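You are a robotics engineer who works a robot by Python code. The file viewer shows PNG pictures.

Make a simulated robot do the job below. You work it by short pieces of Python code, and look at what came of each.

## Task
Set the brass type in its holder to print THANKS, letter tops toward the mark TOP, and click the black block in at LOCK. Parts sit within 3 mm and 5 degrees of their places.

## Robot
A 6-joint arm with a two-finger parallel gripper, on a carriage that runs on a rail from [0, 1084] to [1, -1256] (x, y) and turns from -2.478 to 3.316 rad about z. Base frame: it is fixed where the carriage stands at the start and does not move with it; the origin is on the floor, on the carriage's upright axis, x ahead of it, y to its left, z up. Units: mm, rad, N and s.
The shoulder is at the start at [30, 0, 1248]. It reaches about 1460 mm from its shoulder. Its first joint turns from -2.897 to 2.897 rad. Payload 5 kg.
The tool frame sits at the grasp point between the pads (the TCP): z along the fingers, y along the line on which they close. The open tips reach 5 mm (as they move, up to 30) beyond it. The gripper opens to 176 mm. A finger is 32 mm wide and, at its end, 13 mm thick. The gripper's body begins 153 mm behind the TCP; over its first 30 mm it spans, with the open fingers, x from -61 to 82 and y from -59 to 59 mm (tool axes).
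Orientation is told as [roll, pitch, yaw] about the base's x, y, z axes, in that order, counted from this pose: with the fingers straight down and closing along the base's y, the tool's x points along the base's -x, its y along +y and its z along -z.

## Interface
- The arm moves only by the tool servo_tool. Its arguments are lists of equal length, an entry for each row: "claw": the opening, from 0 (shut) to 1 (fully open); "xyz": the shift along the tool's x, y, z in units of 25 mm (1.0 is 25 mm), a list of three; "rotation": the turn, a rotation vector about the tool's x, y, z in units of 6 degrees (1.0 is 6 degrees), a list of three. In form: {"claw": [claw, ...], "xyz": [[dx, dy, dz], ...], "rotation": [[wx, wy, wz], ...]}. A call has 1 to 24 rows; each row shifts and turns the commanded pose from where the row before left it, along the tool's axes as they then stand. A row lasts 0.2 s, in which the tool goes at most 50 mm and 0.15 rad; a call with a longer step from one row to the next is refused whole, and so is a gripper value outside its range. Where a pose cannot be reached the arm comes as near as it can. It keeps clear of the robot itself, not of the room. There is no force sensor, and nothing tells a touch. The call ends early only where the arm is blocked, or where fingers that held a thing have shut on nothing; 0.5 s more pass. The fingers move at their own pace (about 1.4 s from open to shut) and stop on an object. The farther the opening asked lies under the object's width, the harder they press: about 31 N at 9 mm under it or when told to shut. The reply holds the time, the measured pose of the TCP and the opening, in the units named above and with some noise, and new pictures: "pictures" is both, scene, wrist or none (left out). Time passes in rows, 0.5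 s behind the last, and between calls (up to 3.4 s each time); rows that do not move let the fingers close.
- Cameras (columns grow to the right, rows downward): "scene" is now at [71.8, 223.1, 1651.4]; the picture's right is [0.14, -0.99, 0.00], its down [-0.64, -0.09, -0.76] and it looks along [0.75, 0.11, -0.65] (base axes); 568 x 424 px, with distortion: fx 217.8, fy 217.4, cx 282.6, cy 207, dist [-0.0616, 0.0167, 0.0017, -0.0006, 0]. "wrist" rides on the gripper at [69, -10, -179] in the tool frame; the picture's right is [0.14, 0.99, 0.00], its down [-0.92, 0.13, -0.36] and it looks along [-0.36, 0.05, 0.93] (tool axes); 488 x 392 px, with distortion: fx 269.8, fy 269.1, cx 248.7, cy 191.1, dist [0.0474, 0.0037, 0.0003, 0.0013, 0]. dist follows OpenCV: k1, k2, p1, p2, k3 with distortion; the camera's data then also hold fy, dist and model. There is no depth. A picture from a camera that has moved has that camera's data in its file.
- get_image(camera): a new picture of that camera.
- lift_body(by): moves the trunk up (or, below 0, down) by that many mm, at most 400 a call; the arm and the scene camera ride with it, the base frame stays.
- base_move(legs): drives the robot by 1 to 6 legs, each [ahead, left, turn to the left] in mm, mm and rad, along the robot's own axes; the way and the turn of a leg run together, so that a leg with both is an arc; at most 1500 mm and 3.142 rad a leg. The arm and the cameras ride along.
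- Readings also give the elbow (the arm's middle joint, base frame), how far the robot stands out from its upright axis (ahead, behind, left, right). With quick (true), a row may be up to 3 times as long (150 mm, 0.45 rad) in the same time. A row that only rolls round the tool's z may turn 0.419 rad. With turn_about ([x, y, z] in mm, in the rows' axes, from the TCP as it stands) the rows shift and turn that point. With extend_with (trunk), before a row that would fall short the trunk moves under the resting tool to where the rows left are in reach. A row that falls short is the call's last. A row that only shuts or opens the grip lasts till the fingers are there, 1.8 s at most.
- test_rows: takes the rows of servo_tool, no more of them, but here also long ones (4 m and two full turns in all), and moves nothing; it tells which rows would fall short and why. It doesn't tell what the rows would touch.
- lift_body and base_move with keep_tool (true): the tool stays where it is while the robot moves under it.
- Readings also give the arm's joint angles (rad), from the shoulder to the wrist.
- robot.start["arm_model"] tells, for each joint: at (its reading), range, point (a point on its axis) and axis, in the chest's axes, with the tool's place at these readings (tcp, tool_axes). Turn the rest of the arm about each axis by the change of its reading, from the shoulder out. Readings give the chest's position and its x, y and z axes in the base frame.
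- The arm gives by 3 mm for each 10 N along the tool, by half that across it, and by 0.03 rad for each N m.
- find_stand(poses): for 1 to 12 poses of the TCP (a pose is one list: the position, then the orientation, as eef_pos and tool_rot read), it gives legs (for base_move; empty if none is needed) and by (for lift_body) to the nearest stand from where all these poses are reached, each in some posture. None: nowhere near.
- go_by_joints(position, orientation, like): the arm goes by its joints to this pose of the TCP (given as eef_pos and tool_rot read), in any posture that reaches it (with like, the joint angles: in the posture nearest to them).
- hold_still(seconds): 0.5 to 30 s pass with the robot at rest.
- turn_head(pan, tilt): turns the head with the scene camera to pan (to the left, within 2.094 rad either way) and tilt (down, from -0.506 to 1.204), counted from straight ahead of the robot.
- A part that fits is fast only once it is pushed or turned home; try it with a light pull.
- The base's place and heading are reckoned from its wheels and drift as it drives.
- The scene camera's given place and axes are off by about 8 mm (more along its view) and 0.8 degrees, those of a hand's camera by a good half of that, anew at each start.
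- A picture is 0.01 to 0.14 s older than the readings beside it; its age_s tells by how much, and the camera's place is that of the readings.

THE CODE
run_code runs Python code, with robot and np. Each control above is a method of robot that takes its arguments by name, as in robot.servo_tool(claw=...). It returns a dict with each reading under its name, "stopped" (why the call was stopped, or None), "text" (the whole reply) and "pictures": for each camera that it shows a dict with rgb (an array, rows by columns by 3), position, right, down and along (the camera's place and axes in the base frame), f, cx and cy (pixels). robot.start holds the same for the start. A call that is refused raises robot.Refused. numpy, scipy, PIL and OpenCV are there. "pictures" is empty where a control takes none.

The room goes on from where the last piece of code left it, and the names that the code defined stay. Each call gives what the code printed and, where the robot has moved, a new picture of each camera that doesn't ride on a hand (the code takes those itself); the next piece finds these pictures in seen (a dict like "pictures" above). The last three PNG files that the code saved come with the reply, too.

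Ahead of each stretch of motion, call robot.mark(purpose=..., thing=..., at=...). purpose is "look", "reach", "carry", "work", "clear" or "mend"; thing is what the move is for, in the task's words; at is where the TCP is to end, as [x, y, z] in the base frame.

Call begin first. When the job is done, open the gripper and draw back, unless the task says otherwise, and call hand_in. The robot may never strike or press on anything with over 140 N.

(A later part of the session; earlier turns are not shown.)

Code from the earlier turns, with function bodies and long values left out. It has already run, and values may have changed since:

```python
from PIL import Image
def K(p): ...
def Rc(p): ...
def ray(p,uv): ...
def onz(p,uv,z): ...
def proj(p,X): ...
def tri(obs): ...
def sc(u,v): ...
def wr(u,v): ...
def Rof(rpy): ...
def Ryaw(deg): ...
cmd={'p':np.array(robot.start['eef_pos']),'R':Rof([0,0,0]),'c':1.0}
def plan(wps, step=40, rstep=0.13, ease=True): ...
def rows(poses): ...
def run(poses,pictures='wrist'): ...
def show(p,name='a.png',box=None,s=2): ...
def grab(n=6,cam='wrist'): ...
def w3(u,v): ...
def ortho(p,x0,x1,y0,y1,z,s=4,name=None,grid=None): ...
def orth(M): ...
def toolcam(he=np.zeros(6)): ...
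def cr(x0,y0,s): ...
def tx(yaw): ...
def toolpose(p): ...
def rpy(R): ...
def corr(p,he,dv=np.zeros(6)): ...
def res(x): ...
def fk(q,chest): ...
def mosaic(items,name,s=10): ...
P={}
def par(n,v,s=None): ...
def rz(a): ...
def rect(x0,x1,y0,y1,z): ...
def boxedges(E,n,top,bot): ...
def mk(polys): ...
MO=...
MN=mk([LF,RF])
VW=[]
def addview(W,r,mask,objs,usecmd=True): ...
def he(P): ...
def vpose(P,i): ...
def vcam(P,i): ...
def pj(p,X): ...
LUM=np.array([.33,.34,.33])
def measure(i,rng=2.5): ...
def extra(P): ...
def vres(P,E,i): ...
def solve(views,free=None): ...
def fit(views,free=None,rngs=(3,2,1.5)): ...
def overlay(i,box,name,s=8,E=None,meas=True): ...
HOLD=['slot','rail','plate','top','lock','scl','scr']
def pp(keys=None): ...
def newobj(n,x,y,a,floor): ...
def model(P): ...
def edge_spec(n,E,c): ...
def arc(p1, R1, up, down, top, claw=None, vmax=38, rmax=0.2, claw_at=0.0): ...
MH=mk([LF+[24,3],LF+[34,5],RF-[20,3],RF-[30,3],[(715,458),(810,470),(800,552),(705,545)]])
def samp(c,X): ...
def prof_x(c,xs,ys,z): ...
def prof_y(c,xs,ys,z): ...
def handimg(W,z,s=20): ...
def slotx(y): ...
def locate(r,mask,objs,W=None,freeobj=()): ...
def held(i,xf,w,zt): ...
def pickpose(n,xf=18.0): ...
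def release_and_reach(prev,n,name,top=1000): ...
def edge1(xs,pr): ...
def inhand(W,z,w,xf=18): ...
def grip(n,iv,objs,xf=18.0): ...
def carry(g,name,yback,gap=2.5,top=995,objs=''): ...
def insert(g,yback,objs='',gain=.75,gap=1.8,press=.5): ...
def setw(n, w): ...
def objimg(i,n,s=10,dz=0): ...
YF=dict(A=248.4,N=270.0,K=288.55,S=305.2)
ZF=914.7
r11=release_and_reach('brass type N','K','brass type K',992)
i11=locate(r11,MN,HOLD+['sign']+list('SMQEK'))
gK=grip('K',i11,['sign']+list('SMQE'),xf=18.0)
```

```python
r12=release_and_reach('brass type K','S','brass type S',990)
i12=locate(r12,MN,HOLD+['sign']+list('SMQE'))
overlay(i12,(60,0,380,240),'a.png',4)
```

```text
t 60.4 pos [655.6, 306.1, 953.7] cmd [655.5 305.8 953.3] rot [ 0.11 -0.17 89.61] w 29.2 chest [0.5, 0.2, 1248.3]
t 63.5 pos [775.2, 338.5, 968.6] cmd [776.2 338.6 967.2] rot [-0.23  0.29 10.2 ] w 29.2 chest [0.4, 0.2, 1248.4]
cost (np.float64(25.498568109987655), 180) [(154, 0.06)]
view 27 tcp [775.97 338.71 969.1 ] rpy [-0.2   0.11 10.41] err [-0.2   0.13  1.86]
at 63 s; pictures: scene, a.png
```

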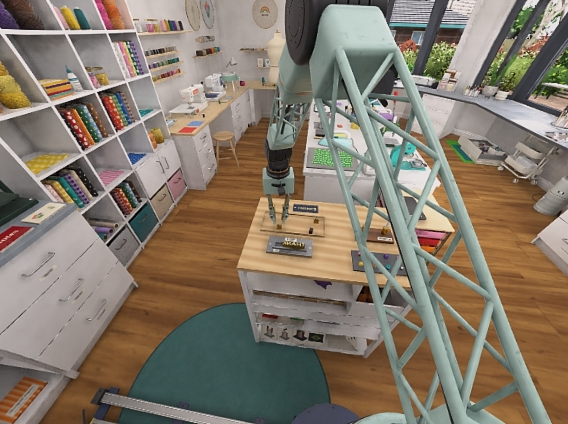

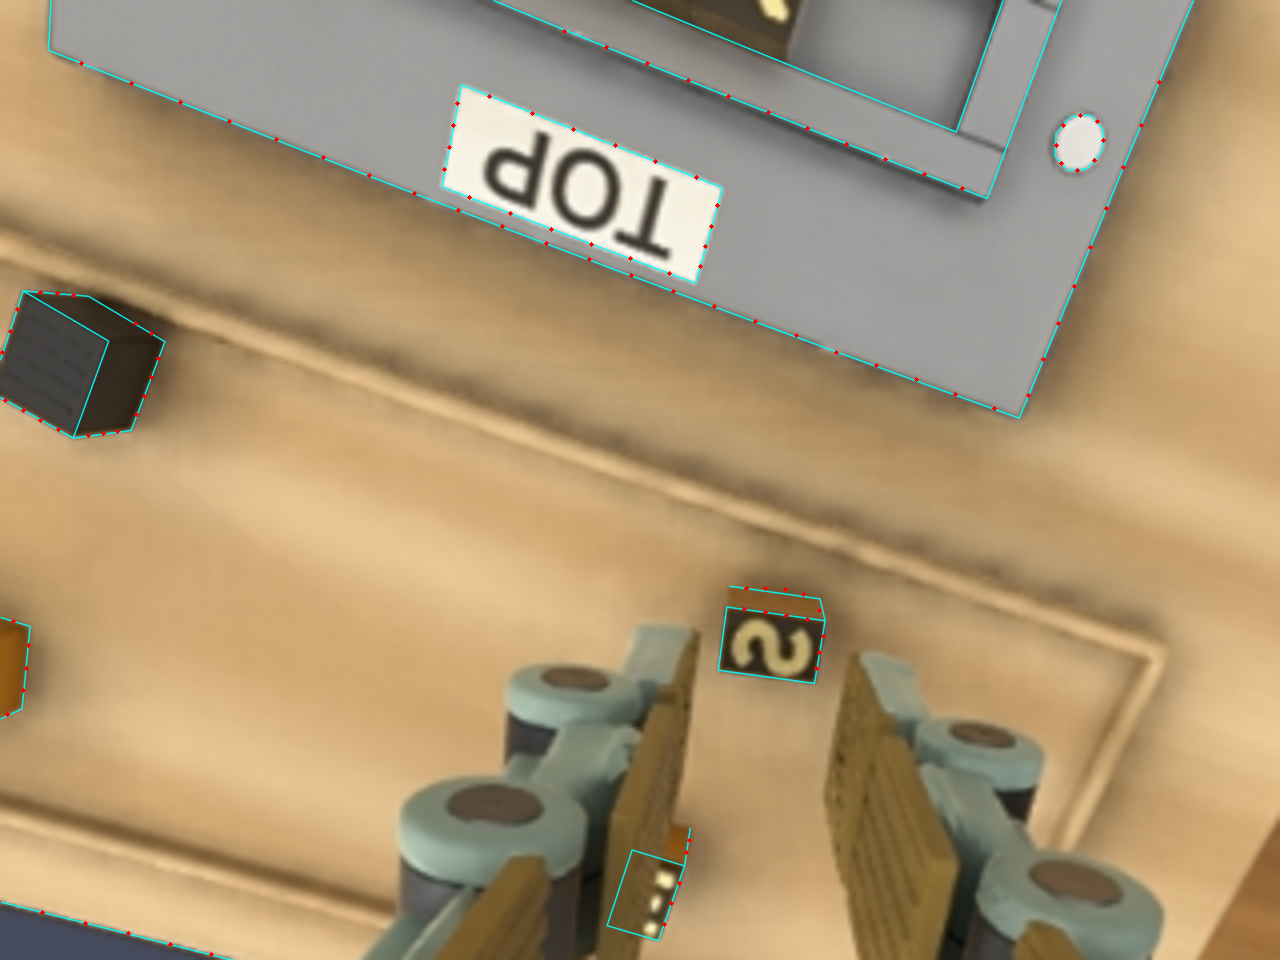

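```python
gS=grip('S',i12,HOLD+['sign']+list('MQ'),xf=18.2)
if gS['ok']: carry(gS,'brass type S',305.5,gap=2.0,top=992,objs='MQE')
```

```text
t 64.9 pos [776.6, 337.8, 946.8] cmd [776.5 338.5 945.2] rot [-0.17  0.   10.43] w 20.9 chest [0.5, 0.2, 1248.4]
cost (np.float64(21.38933889915657), 165) [(139, 0.06)]
view 28 tcp [776.05 338.78 947.26] rpy [-0.2  -0.11 10.36] err [-0.46  0.26  2.02]
in hand: front 17.85 back 3.99 (w 13.85) y -10.40..10.35 c -0.02  ztop 21.90
t 68.4 pos [654.4, 324.5, 971.1] cmd [655.3 325.7 970.3] rot [ 0.11  0.29 89.84] w 20.9 chest [0.5, 0.2, 1248.4]
cost (np.float64(36.7440111918876), 96) [(70, 0.14)]
view 29 tcp [654.57 325.34 972.16] rpy [ 0.2   0.14 89.57] err [-0.69 -0.4   1.86]
in hand: front 17.62 back 3.85 (w 13.77) y -10.29..10.23 c -0.03  ztop 21.90
held: dx -0.81 front y 307.39 back y 321.25 bottom z 929.47
at 68 s; pictures: scene, a.png, b.png
```

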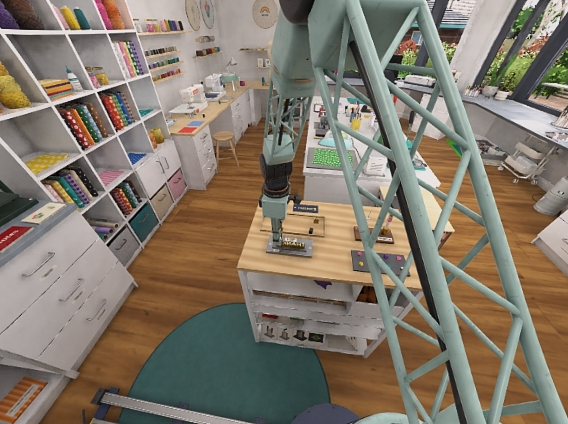

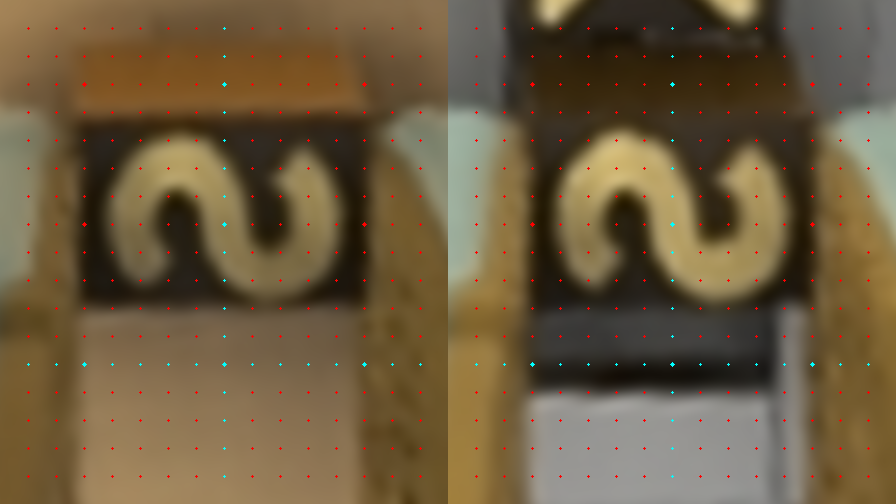

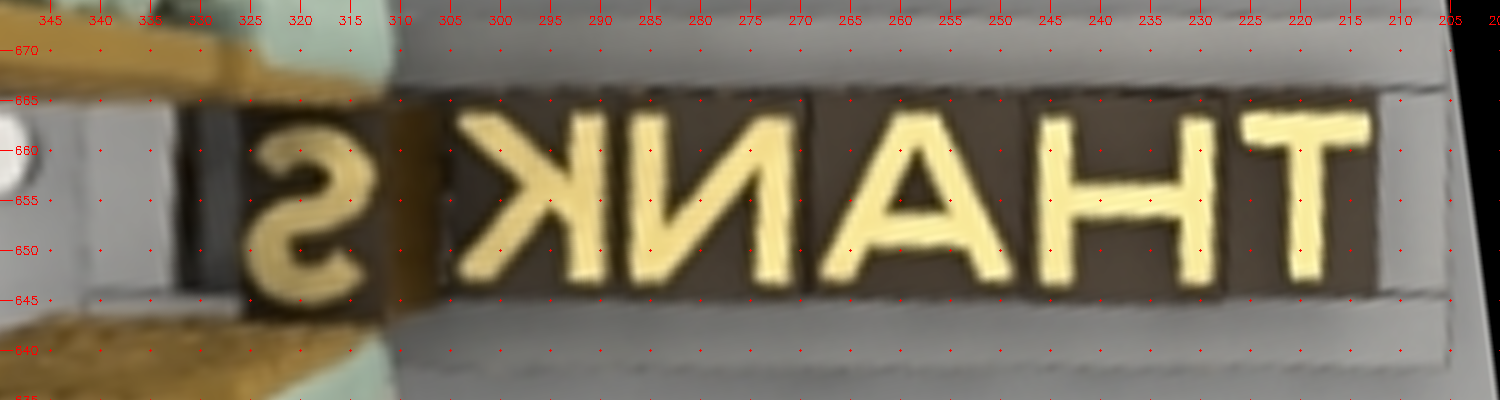

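```python
insert(gS,305.5,'MQE',gain=.9,gap=1.2,press=.2)
```

```text
t 69.5 pos [654.3, 324.1, 962.2] cmd [656.  325.1 961.1] rot [-0.29  0.   89.73] w 20.9 chest [0.4, 0.2, 1248.4]
cost (np.float64(22.06545358435811), 99) [(73, 0.12)]
view 30 tcp [655.38 324.88 963.1 ] rpy [-0.25 -0.03 89.8 ] err [-0.61 -0.18  1.99]
held: dx 0.38 front y 307.05 back y 320.91 bottom z 920.38
t 70.3 pos [655.4, 324.1, 956.5] cmd [655.8 323.3 955.1] rot [-0.17  0.06 89.73] w 20.9 chest [0.3, 0.1, 1248.4]
cost (np.float64(19.46661575152004), 102) [(76, 0.12)]
view 31 tcp [655.51 323.72 957.29] rpy [-0.16  0.   89.7 ] err [-0.28  0.42  2.16]
held: dx 0.44 front y 305.87 back y 319.72 bottom z 914.57
at 70 s; pictures: scene, a.png, b.png
```

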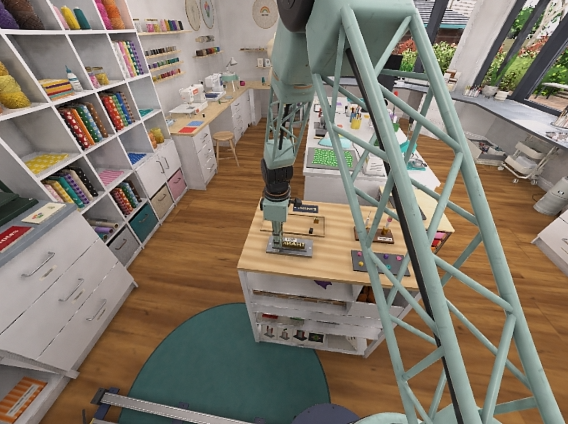

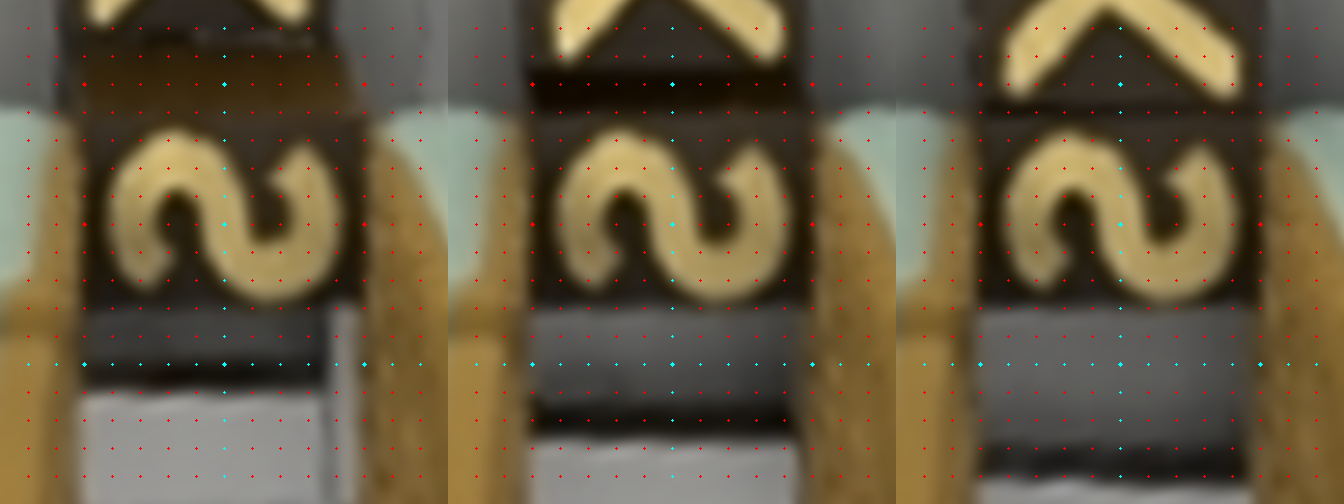

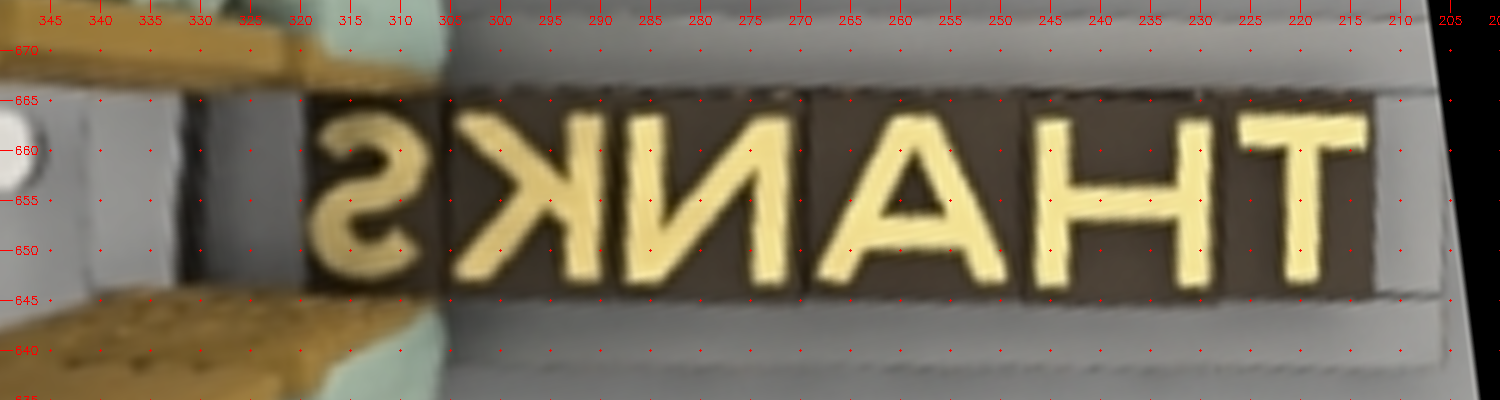

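```python
X,e=tri([(vcam(P,0),w3(716,912)),(vcam(P,1),w3(1174,420)),(vcam(P,2),w3(1242,458)),(vcam(P,12),wr(670,308)),(vcam(P,17),wr(433,117))]);print(X,e)
X2,e=tri([(vcam(P,0),w3(809,333)),(vcam(P,1),w3(199,139)),(vcam(P,2),w3(76,92))]);print(X2,e)
r13=release_and_reach('brass type S','Q','black block',992)
i13=locate(r13,MN,HOLD+['sign']+list('MQE'))
overlay(i13,(170,90,350,240),'a.png',6);show(VW[i13]['W'],'b.png',s=3)
```

```text
[764.53162459 455.64042296 839.1971355 ] [array([-14.5, -15.7]), array([-11.2,  13.9]), array([-18.9,  12.7]), array([ 83.7, -17.9]), array([-30.1, -14.8])]
[741.56544519 125.37134141 908.20345588] [array([-0.2, -0. ]), array([ 0.2, -0.5]), array([-0.3,  0.2])]
t 71.1 pos [654.4, 324.0, 955.2] cmd [655.8 323.3 955.1] rot [-0.17  0.06 89.73] w 29.2 chest [0.4, 0.2, 1248.4]
t 73.5 pos [761.1, 197.9, 967.8] cmd [760.5 199.2 967.2] rot [-0.11  0.06 76.89] w 29.2 chest [0.4, 0.2, 1248.4]
cost (np.float64(27.503496672662077), 158) [(132, 0.07)]
view 32 tcp [760.14 198.33 968.35] rpy [ 0.02 -0.07 76.9 ] err [-0.34 -0.87  1.11]
at 74 s; pictures: scene, a.png, b.png
```

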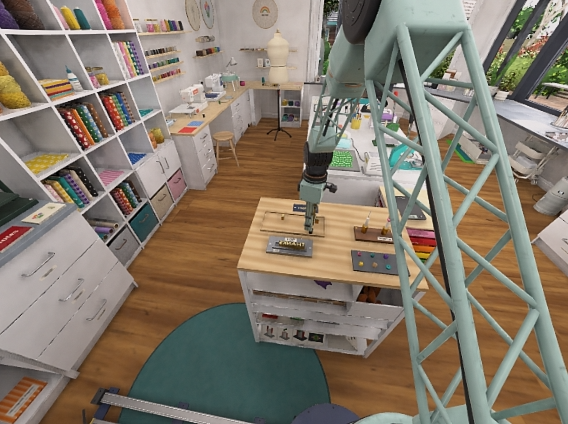

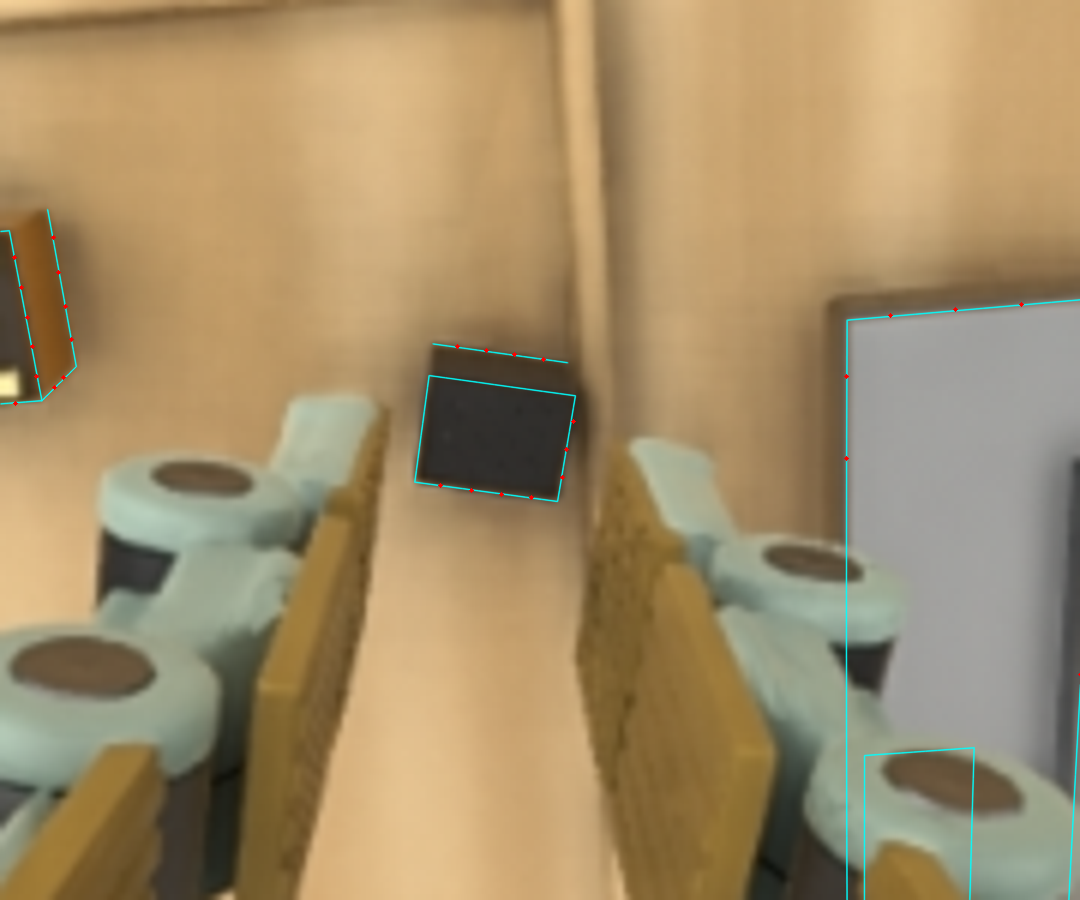

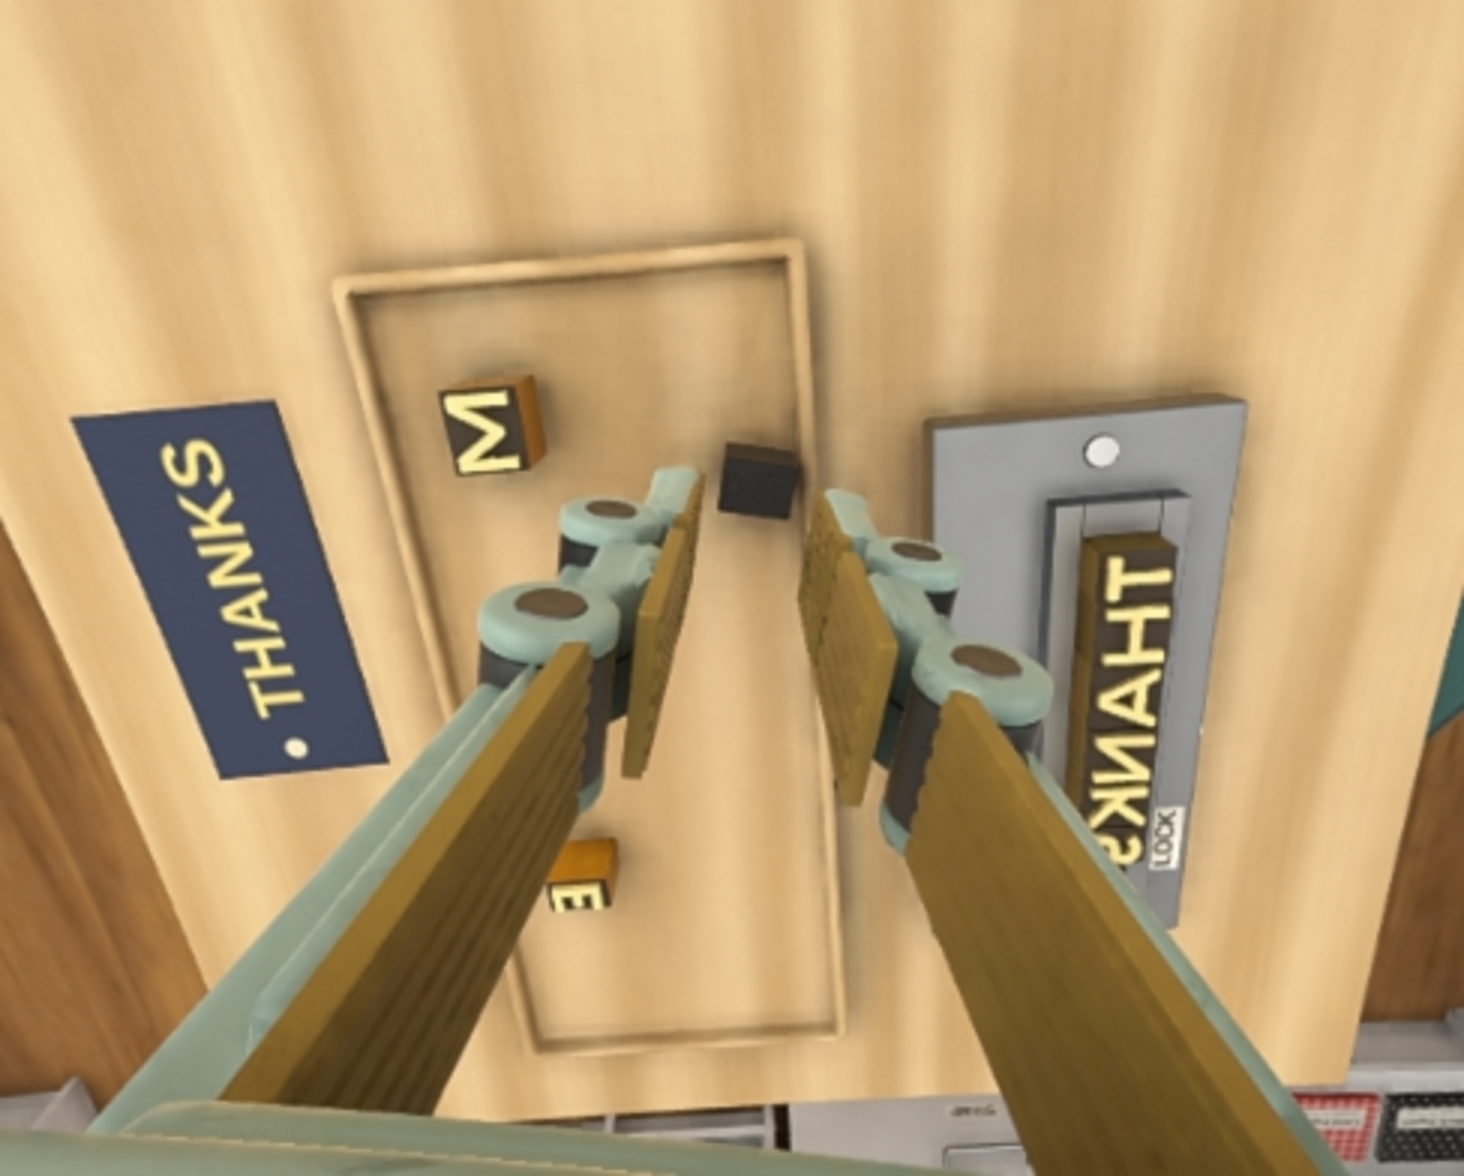

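```python
p,R=pickpose('Q',17.5);t,_=vpose(P,i13);e=t-cmd['p'];e[2]=0;p=p-.7*e
r=run(plan([(p,R,None,8),(p,None,None),(p,None,0.)]))
i=locate(r,MH,HOLD+['sign']+list('ME'));t,R=vpose(P,i)
z=t[2]-(P['zt']+P['fl']+P['h'])
def blockx(W,z):
    c=toolcam(he(P));c['rgb']=W['rgb'];ys=np.linspace(-8,6,30)
    xs=np.arange(14,21,.05);f=edge1(xs,prof_x(c,xs,ys,z+P['h'])@LUM)
    xs=np.arange(5,-2,-.05);b=edge1(xs,prof_x(c,xs,ys,z)@LUM)
    print('block front(bottom) %.2f back(top) %.2f z %.2f'%(f,b,z));return f,b
f,b=blockx(VW[i]['W'],z)
gQ=dict(n='Q',i=i,xf=(f+b+15.6)/2,z=z,w=15.6,ok=19<r['width']<23 and abs(f-b-15.6)<1.2)
if gQ['ok']: carry(gQ,'black block',320.7,gap=0,top=1000,objs='ME')
else: show(VW[i]['W'])
```

```text
t 75.2 pos [759.0, 198.3, 946.4] cmd [760.6 199.3 945.2] rot [-0.23  0.17 76.89] w 21.1 chest [0.4, 0.2, 1248.4]
cost (np.float64(31.046390124552232), 158) [(132, 0.07)]
view 33 tcp [759.5  198.53 947.03] rpy [-0.13  0.04 76.88] err [-1.11 -0.79  1.79]
block front(bottom) 17.04 back(top) 1.46 z 21.68
t 77.9 pos [653.1, 337.5, 971.5] cmd [655.3 338.2 970.1] rot [ 0.34  0.06 89.5 ] w 21.1 chest [0.3, 0.2, 1248.4]
cost (np.float64(22.52096734229615), 105) [(79, 0.12)]
view 34 tcp [654.48 337.56 971.61] rpy [ 0.23  0.06 89.45] err [-0.8  -0.59  1.54]
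in hand: front 15.11 back -0.37 (w 15.47) y -10.16..10.02 c -0.07  ztop 21.68
held: dx -0.94 front y 320.47 back y 336.07 bottom z 929.13
at 78 s; pictures: scene, a.png, b.png
```

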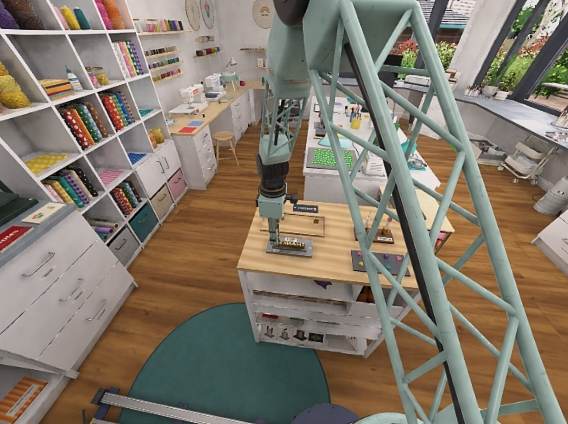

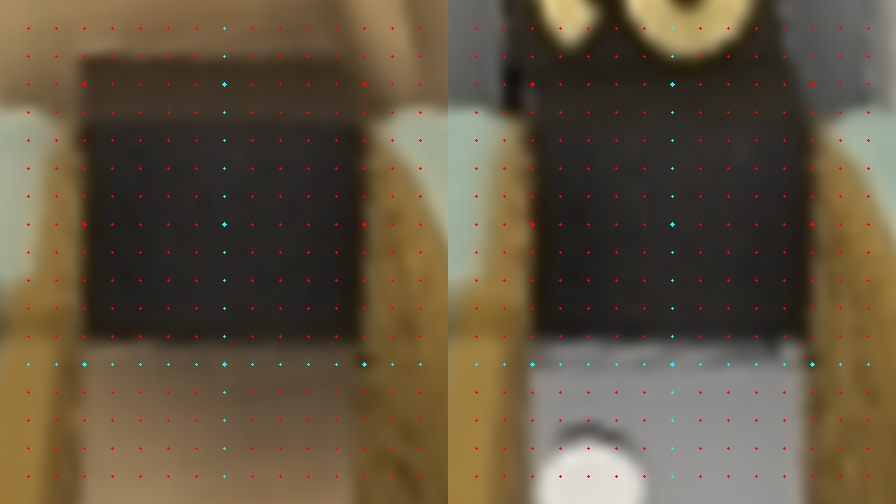

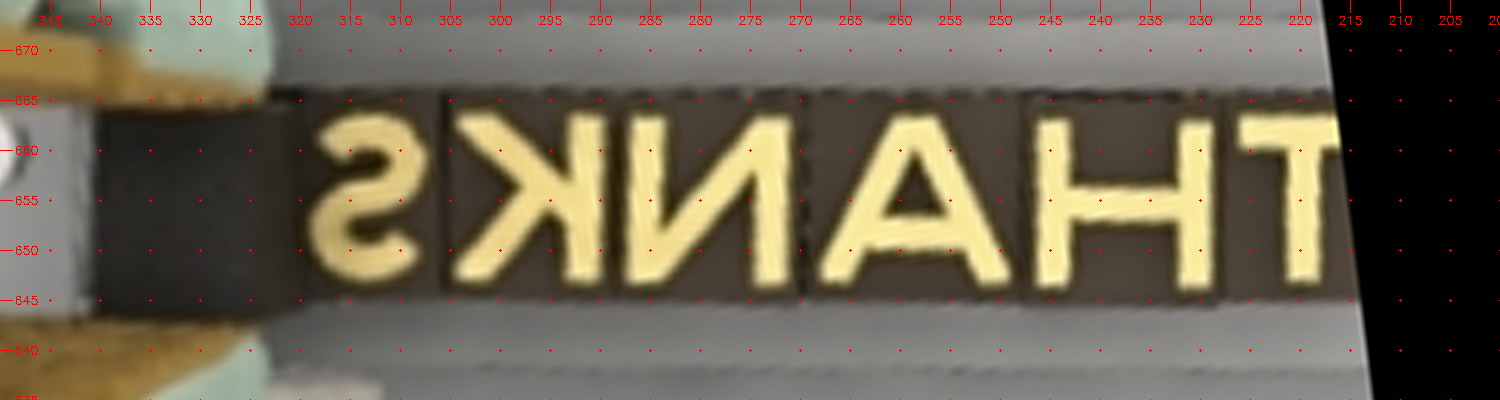

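```python
p0=cmd['p'].copy();d=np.array([.8,.25,-9.0])
r=run(plan([(p0+d*[1,1,.35],Ryaw(90.1),None),(p0+d,None,None,3)]))
def chk(r):
    i=locate(r,MH,HOLD+list('ME'));h=held(i,gQ['xf'],15.6,gQ['z']);blockx(VW[i]['W'],gQ['z'])
    Image.fromarray(np.hstack([handimg(VW[j]['W'],gQ['z'],14) for j in (i-1,i)])).save('a.png');return h
h=chk(r)
```

```text
t 78.7 pos [656.3, 337.1, 962.2] cmd [656.1 338.4 961.1] rot [ 0.34  0.17 89.95] w 21.1 chest [0.5, 0.2, 1248.3]
cost (np.float64(23.22836365632238), 109) [(83, 0.11)]
view 35 tcp [655.64 338.35 963.86] rpy [ 0.25  0.08 89.99] err [-0.43 -0.05  2.78]
held: dx 0.30 front y 321.24 back y 336.84 bottom z 921.38
block front(bottom) 16.63 back(top) 1.50 z 21.68
at 79 s; pictures: scene, a.png
```

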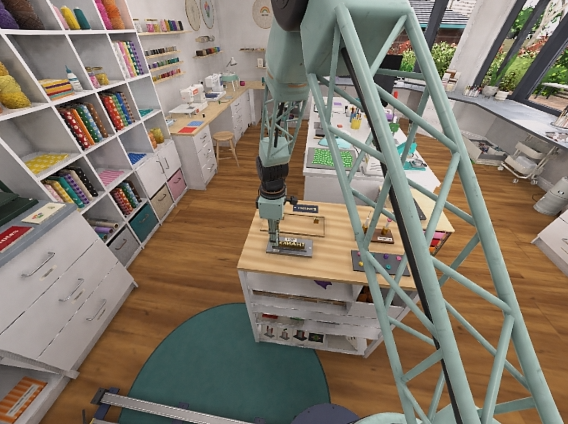

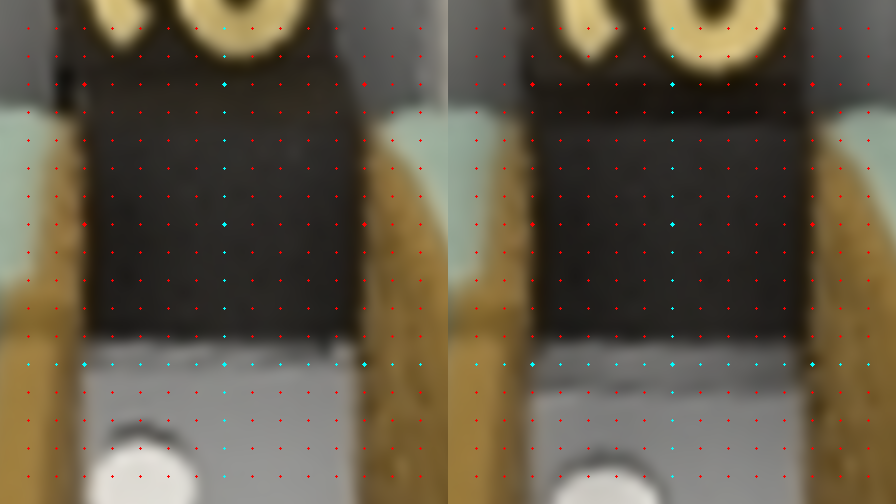

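```python
p0=cmd['p'].copy();d=np.array([-.2,-.2,-7.0])
r=run(plan([(p0+d*[1,1,.3],None,None),(p0+d,None,None,2.5)]))
h=chk(r)
```

```text
t 79.5 pos [654.7, 338.6, 957.1] cmd [655.9 338.2 954.1] rot [ 0.   0.  89.9] w 21.1 chest [0.5, 0.2, 1248.4]
cost (np.float64(25.772787397063052), 113) [(87, 0.12)]
view 36 tcp [655.54 338.34 957.86] rpy [-0.    0.02 89.95] err [-0.33  0.14  3.79]
held: dx 0.37 front y 321.27 back y 336.87 bottom z 915.37
block front(bottom) 15.33 back(top) 1.49 z 21.68
at 80 s; pictures: scene, a.png
```

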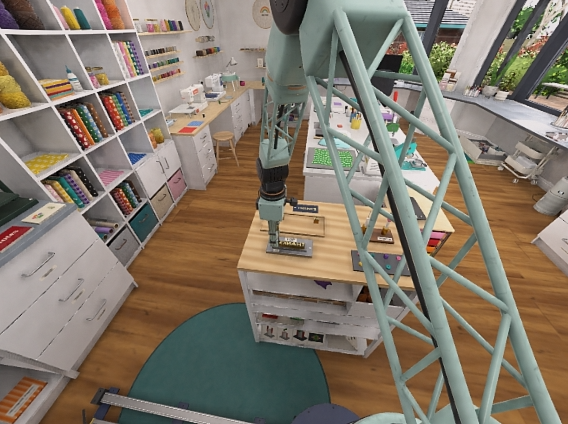

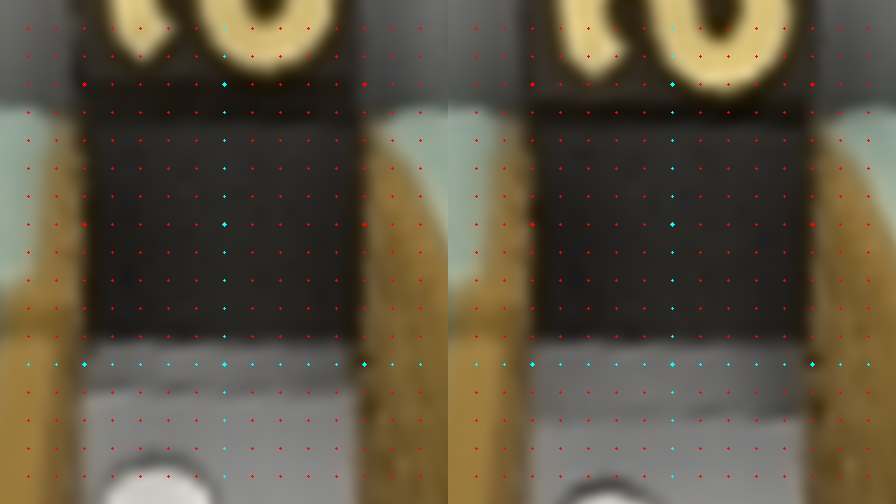

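```python
p0=cmd['p'].copy();pQ=p0.copy()
robot.mark(purpose='work',thing='black block',at=[655.3,338.2,956.5])
r=run(plan([(p0+[-.2,0,-6],None,None,2)]))
h=chk(r)
```

```text
t 80.5 pos [654.6, 338.7, 957.1] cmd [655.7 338.2 948.1] rot [-0.11  0.29 89.9 ] w 21.5 chest [-0.5, -0.2, 1247.6]
cost (np.float64(28.991341558410717), 112) [(86, 0.15)]
view 37 tcp [655.29 338.27 957.4 ] rpy [-0.13  0.27 89.95] err [-0.38  0.07  9.33]
held: dx 0.22 front y 321.02 back y 336.62 bottom z 914.96
block front(bottom) 14.84 back(top) 1.52 z 21.68
at 81 s; pictures: scene, a.png
```

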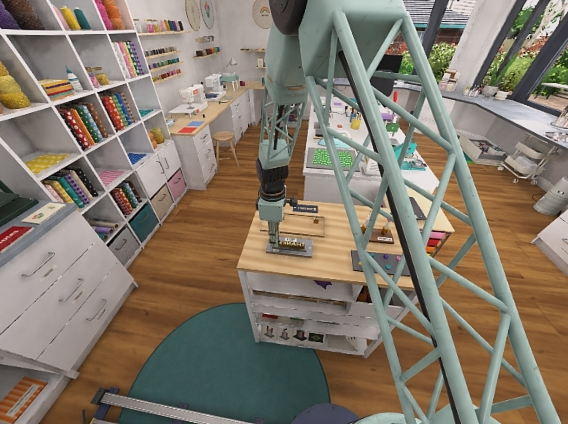

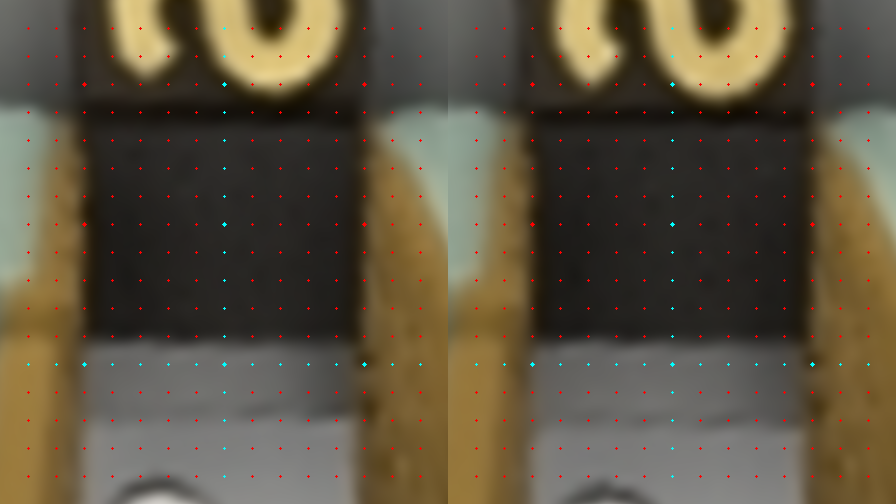

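```python
p0=cmd['p'].copy()
robot.mark(purpose='work',thing='black block',at=[655.3,338.2,958])
r=run(plan([([p0[0],p0[1],956.5],None,None,4.3),([p0[0],p0[1],959.7],None,None,1.7)]))
h=chk(r)
```

```text
t 81.6 pos [655.4, 338.4, 960.4] cmd [655.7 338.2 959.7] rot [ 0.17  0.06 89.95] w 21.5 chest [-0.3, -1.7, 1248.2]
cost (np.float64(24.098578546407577), 109) [(83, 0.12)]
view 38 tcp [655.17 338.03 961.82] rpy [ 0.15  0.03 89.99] err [-0.5  -0.17  2.12]
held: dx -0.10 front y 320.95 back y 336.55 bottom z 919.33
block front(bottom) 15.68 back(top) 1.51 z 21.68
at 82 s; pictures: scene, a.png
```

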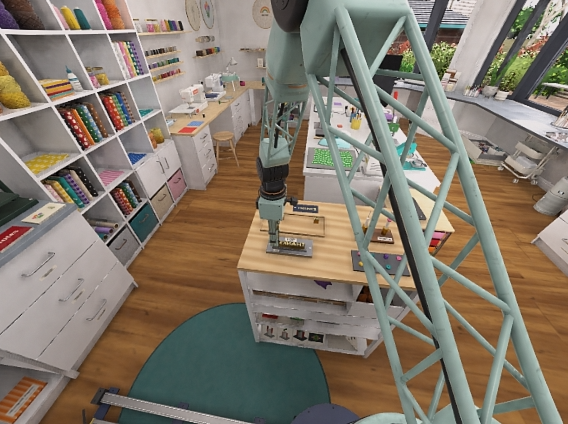

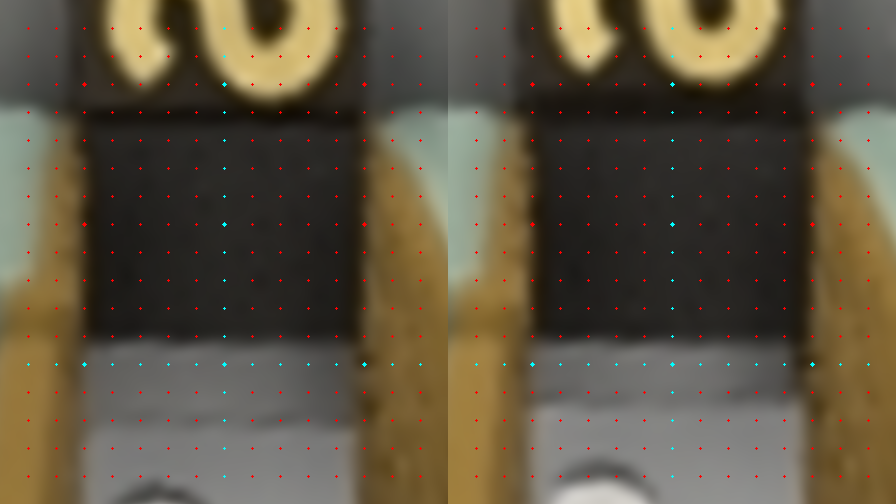

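```python
p0=cmd['p'].copy()
robot.mark(purpose='mend',thing='black block',at=[655.3,338.3,957])
r=run(plan([([p0[0],p0[1]+.2,976],None,None,6)]))
h=chk(r)
ortho(vcam(P,len(VW)-1),635,675,200,350,ZF+P['h'],s=10,grid=5,name='b.png');
print(r['text'])
```

```text
t 82.7 pos [656.8, 337.6, 978.7] cmd [655.7 338.4 976. ] rot [ 0.17  0.06 89.95] w 21.5 chest [-0.2, -1.6, 1248.1]
cost (np.float64(20.08339530525224), 106) [(80, 0.11)]
view 39 tcp [656.06 338.12 978.06] rpy [ 0.17  0.01 89.98] err [ 0.38 -0.29  2.06]
held: dx 0.77 front y 321.06 back y 336.66 bottom z 935.57
block front(bottom) 19.96 back(top) 1.56 z 21.68
time_s: 82.7
eef_pos: [656.8, 337.6, 978.7]
tool_rot: [0.003, 0.001, 1.57]
width: 21.5
joint angles: [-0.496, 0.712, 0.0, 1.958, 0.0, 0.475, -1.077]
elbow: [435.6, 217.0, 1709.1]
joints allow a turn about the tool's z of: [4.014, -1.92]
trunk travel left (down, up): [-215.0, 135.0]
robot x, y, heading: [-2.3, -0.4, 0.001]
stands out: [728.0, 247.0, 1314.0, 1486.0]
chest position: [-0.2, -1.6, 1248.1]
chest axes: [[1.0, 0.0, -0.0001], [0.0, 1.0, -0.0001], [0.0001, 0.0001, 1.0]]
head pan, tilt: [0.143, 0.705]
at 83 s; pictures: scene, a.png, b.png
```

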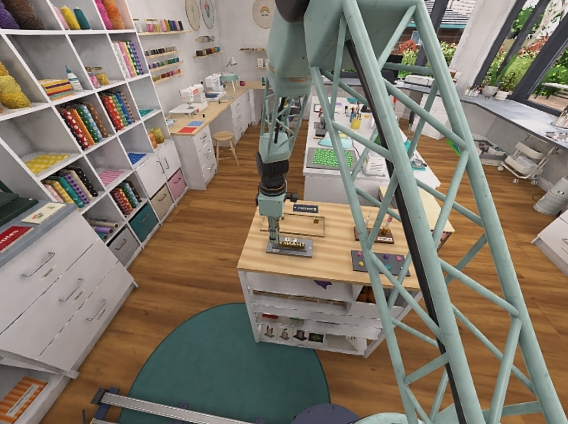

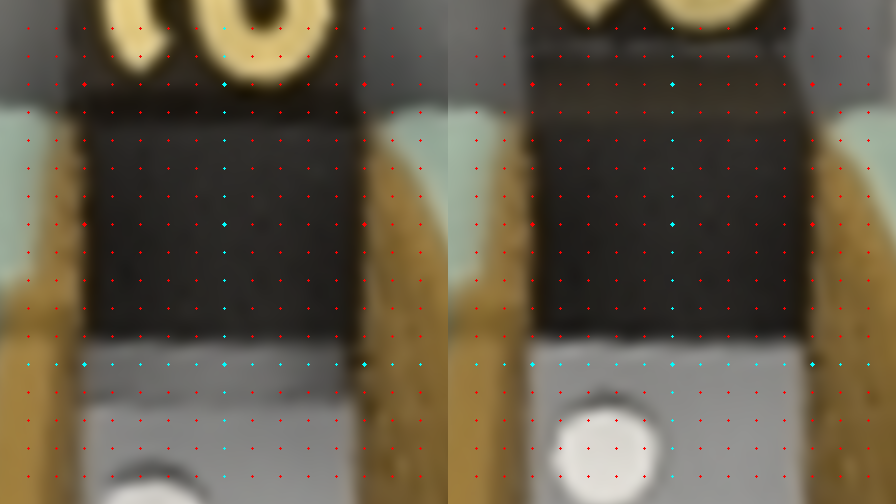

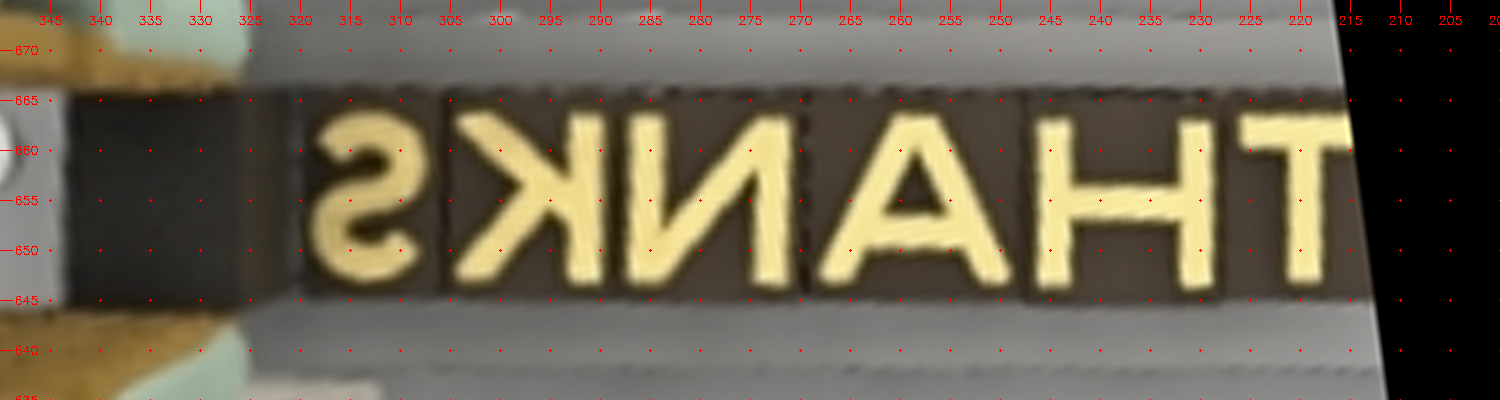

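```python
r=run(plan([([655.3,338.35,966],None,None,5),([655.3,338.35,960.4],None,None,2.8)]))
h=chk(r)
if h[2]<921.3:
    robot.mark(purpose='work',thing='black block',at=[655.3,338.3,957])
    q=np.array([655.3-.5*h[0],338.4,944.0])
    r=run(plan([([q[0],q[1],954.5],None,None,3),(q,None,None,2.7),(q,None,None),(q,None,None)]))
    h=chk(r)
```

```text
t 84.3 pos [654.0, 337.8, 961.5] cmd [655.3 338.4 960.4] rot [ 0.17  0.06 89.95] w 21.5 chest [-0.2, -1.7, 1248.2]
cost (np.float64(22.936811719762723), 108) [(82, 0.13)]
view 40 tcp [655.17 338.15 962.2 ] rpy [ 0.17  0.04 89.99] err [-0.13 -0.2   1.8 ]
held: dx -0.12 front y 321.07 back y 336.67 bottom z 919.71
block front(bottom) 15.78 back(top) 1.51 z 21.68
t 85.9 pos [654.3, 338.8, 956.5] cmd [655.4 338.4 944. ] rot [-0.06  0.34 90.01] w 21.5 chest [-0.8, -0.2, 1246.8]
cost (np.float64(30.6589208933867), 112) [(86, 0.15)]
view 41 tcp [655.24 338.28 957.36] rpy [-0.12  0.38 89.94] err [-0.12 -0.12 13.36]
held: dx 0.15 front y 320.95 back y 336.55 bottom z 914.94
block front(bottom) 14.90 back(top) 1.54 z 21.68
at 86 s; pictures: scene, a.png
```

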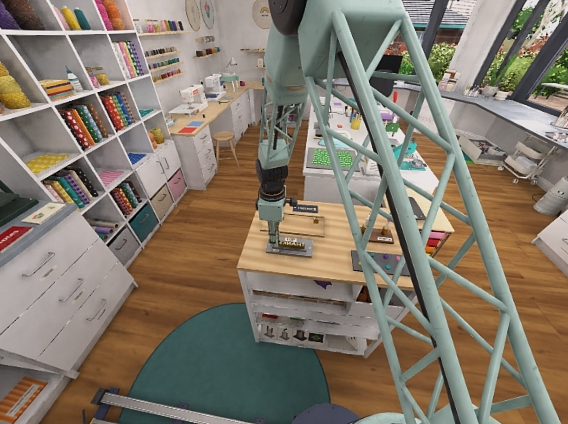

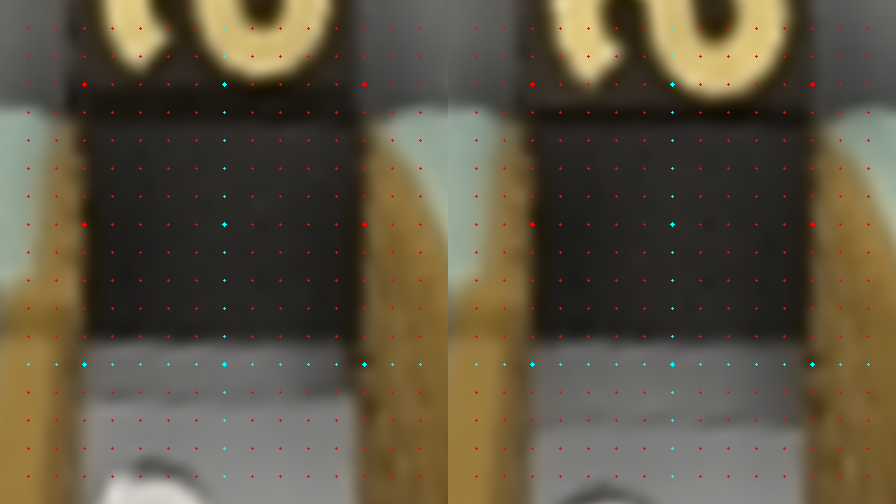

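```python
p0=cmd['p'].copy()
robot.mark(purpose='work',thing='black block',at=[655.3,338.3,957.5])
r=run(plan([([p0[0],p0[1],953],None,None,3),([p0[0],p0[1],955.2],None,None,1.2),([p0[0],p0[1],956.7],None,None,.8)]))
h=chk(r)
```

```text
t 87.4 pos [654.3, 338.7, 956.5] cmd [655.4 338.4 956.7] rot [-0.06  0.23 90.18] w 21.5 chest [0.3, 0.4, 1247.6]
cost (np.float64(25.869091039599567), 112) [(86, 0.13)]
view 42 tcp [655.19 338.18 957.28] rpy [-0.1   0.21 90.03] err [-0.17 -0.22  0.58]
held: dx 0.11 front y 320.98 back y 336.58 bottom z 914.82
block front(bottom) 14.95 back(top) 1.54 z 21.68
at 87 s; pictures: scene, a.png
```

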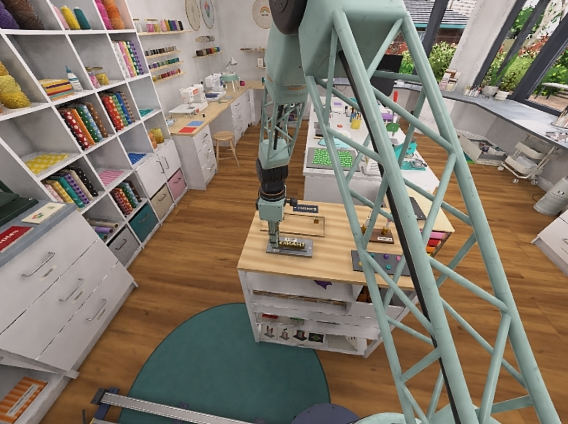

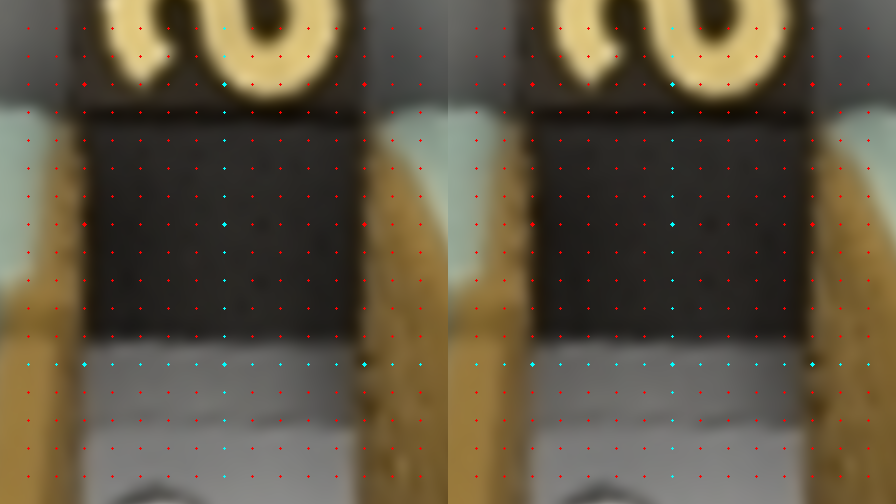

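```python
p0=cmd['p'].copy()
r=run(plan([([p0[0],p0[1],957.3],None,None)]))
h=chk(r)
```

```text
t 87.8 pos [654.3, 338.5, 956.6] cmd [655.4 338.4 957.3] rot [ 0.   -0.06 90.24] w 21.5 chest [0.4, 0.1, 1247.6]
cost (np.float64(24.495310636226716), 111) [(85, 0.11)]
view 43 tcp [655.19 337.93 957.48] rpy [-0.08 -0.08 90.11] err [-0.17 -0.47  0.18]
held: dx 0.11 front y 320.93 back y 336.53 bottom z 914.98
block front(bottom) 14.81 back(top) 1.51 z 21.68
at 88 s; pictures: scene, a.png
```

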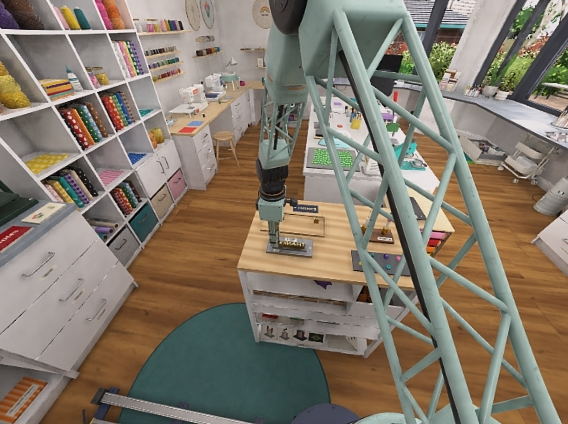

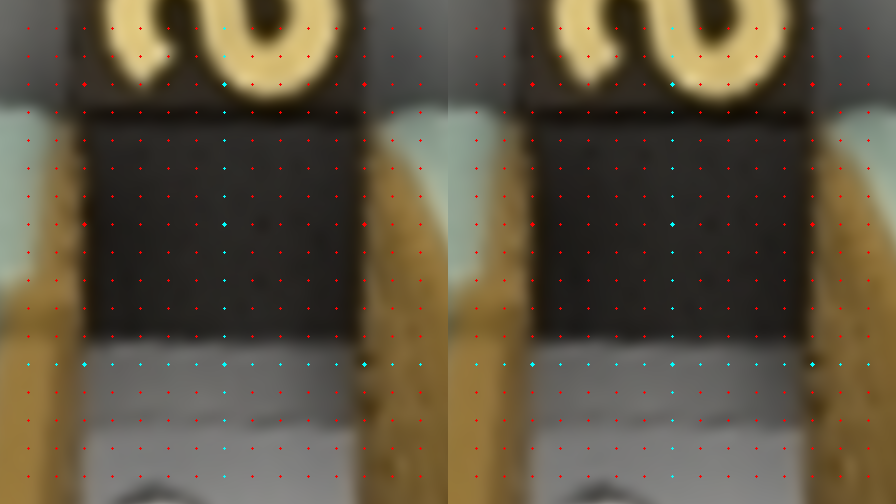

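```python
p0=cmd['p'].copy()
robot.mark(purpose='clear',thing='black block',at=[655,338,1050])
q=np.array([p0[0],p0[1],955.5])
r=run(plan([(q,None,None),(q,None,34/176),(q+[0,0,24],None,None,8),(q+[0,0,95],None,1.0,20)]))
Wf=grab()
i=locate(r,MO,HOLD+list('ME'),W=Wf)
show(Wf,'a.png',s=3)
ortho(vcam(P,i),615,710,195,355,ZF+P['h'],s=9,grid=5,name='b.png');
```

```text
t 90.3 pos [655.5, 337.8, 1053.8] cmd [ 655.4  338.4 1050.5] rot [-0.23 -0.23 90.13] w 175.8 chest [0.4, 0.2, 1247.7]
cost (np.float64(27.444244315101837), 115) [(89, 0.12)]
view 44 tcp [ 655.05  338.34 1053.88] rpy [-0.21 -0.2  90.1 ] err [-0.31 -0.06  3.38]
at 90 s; pictures: scene, a.png, b.png
```

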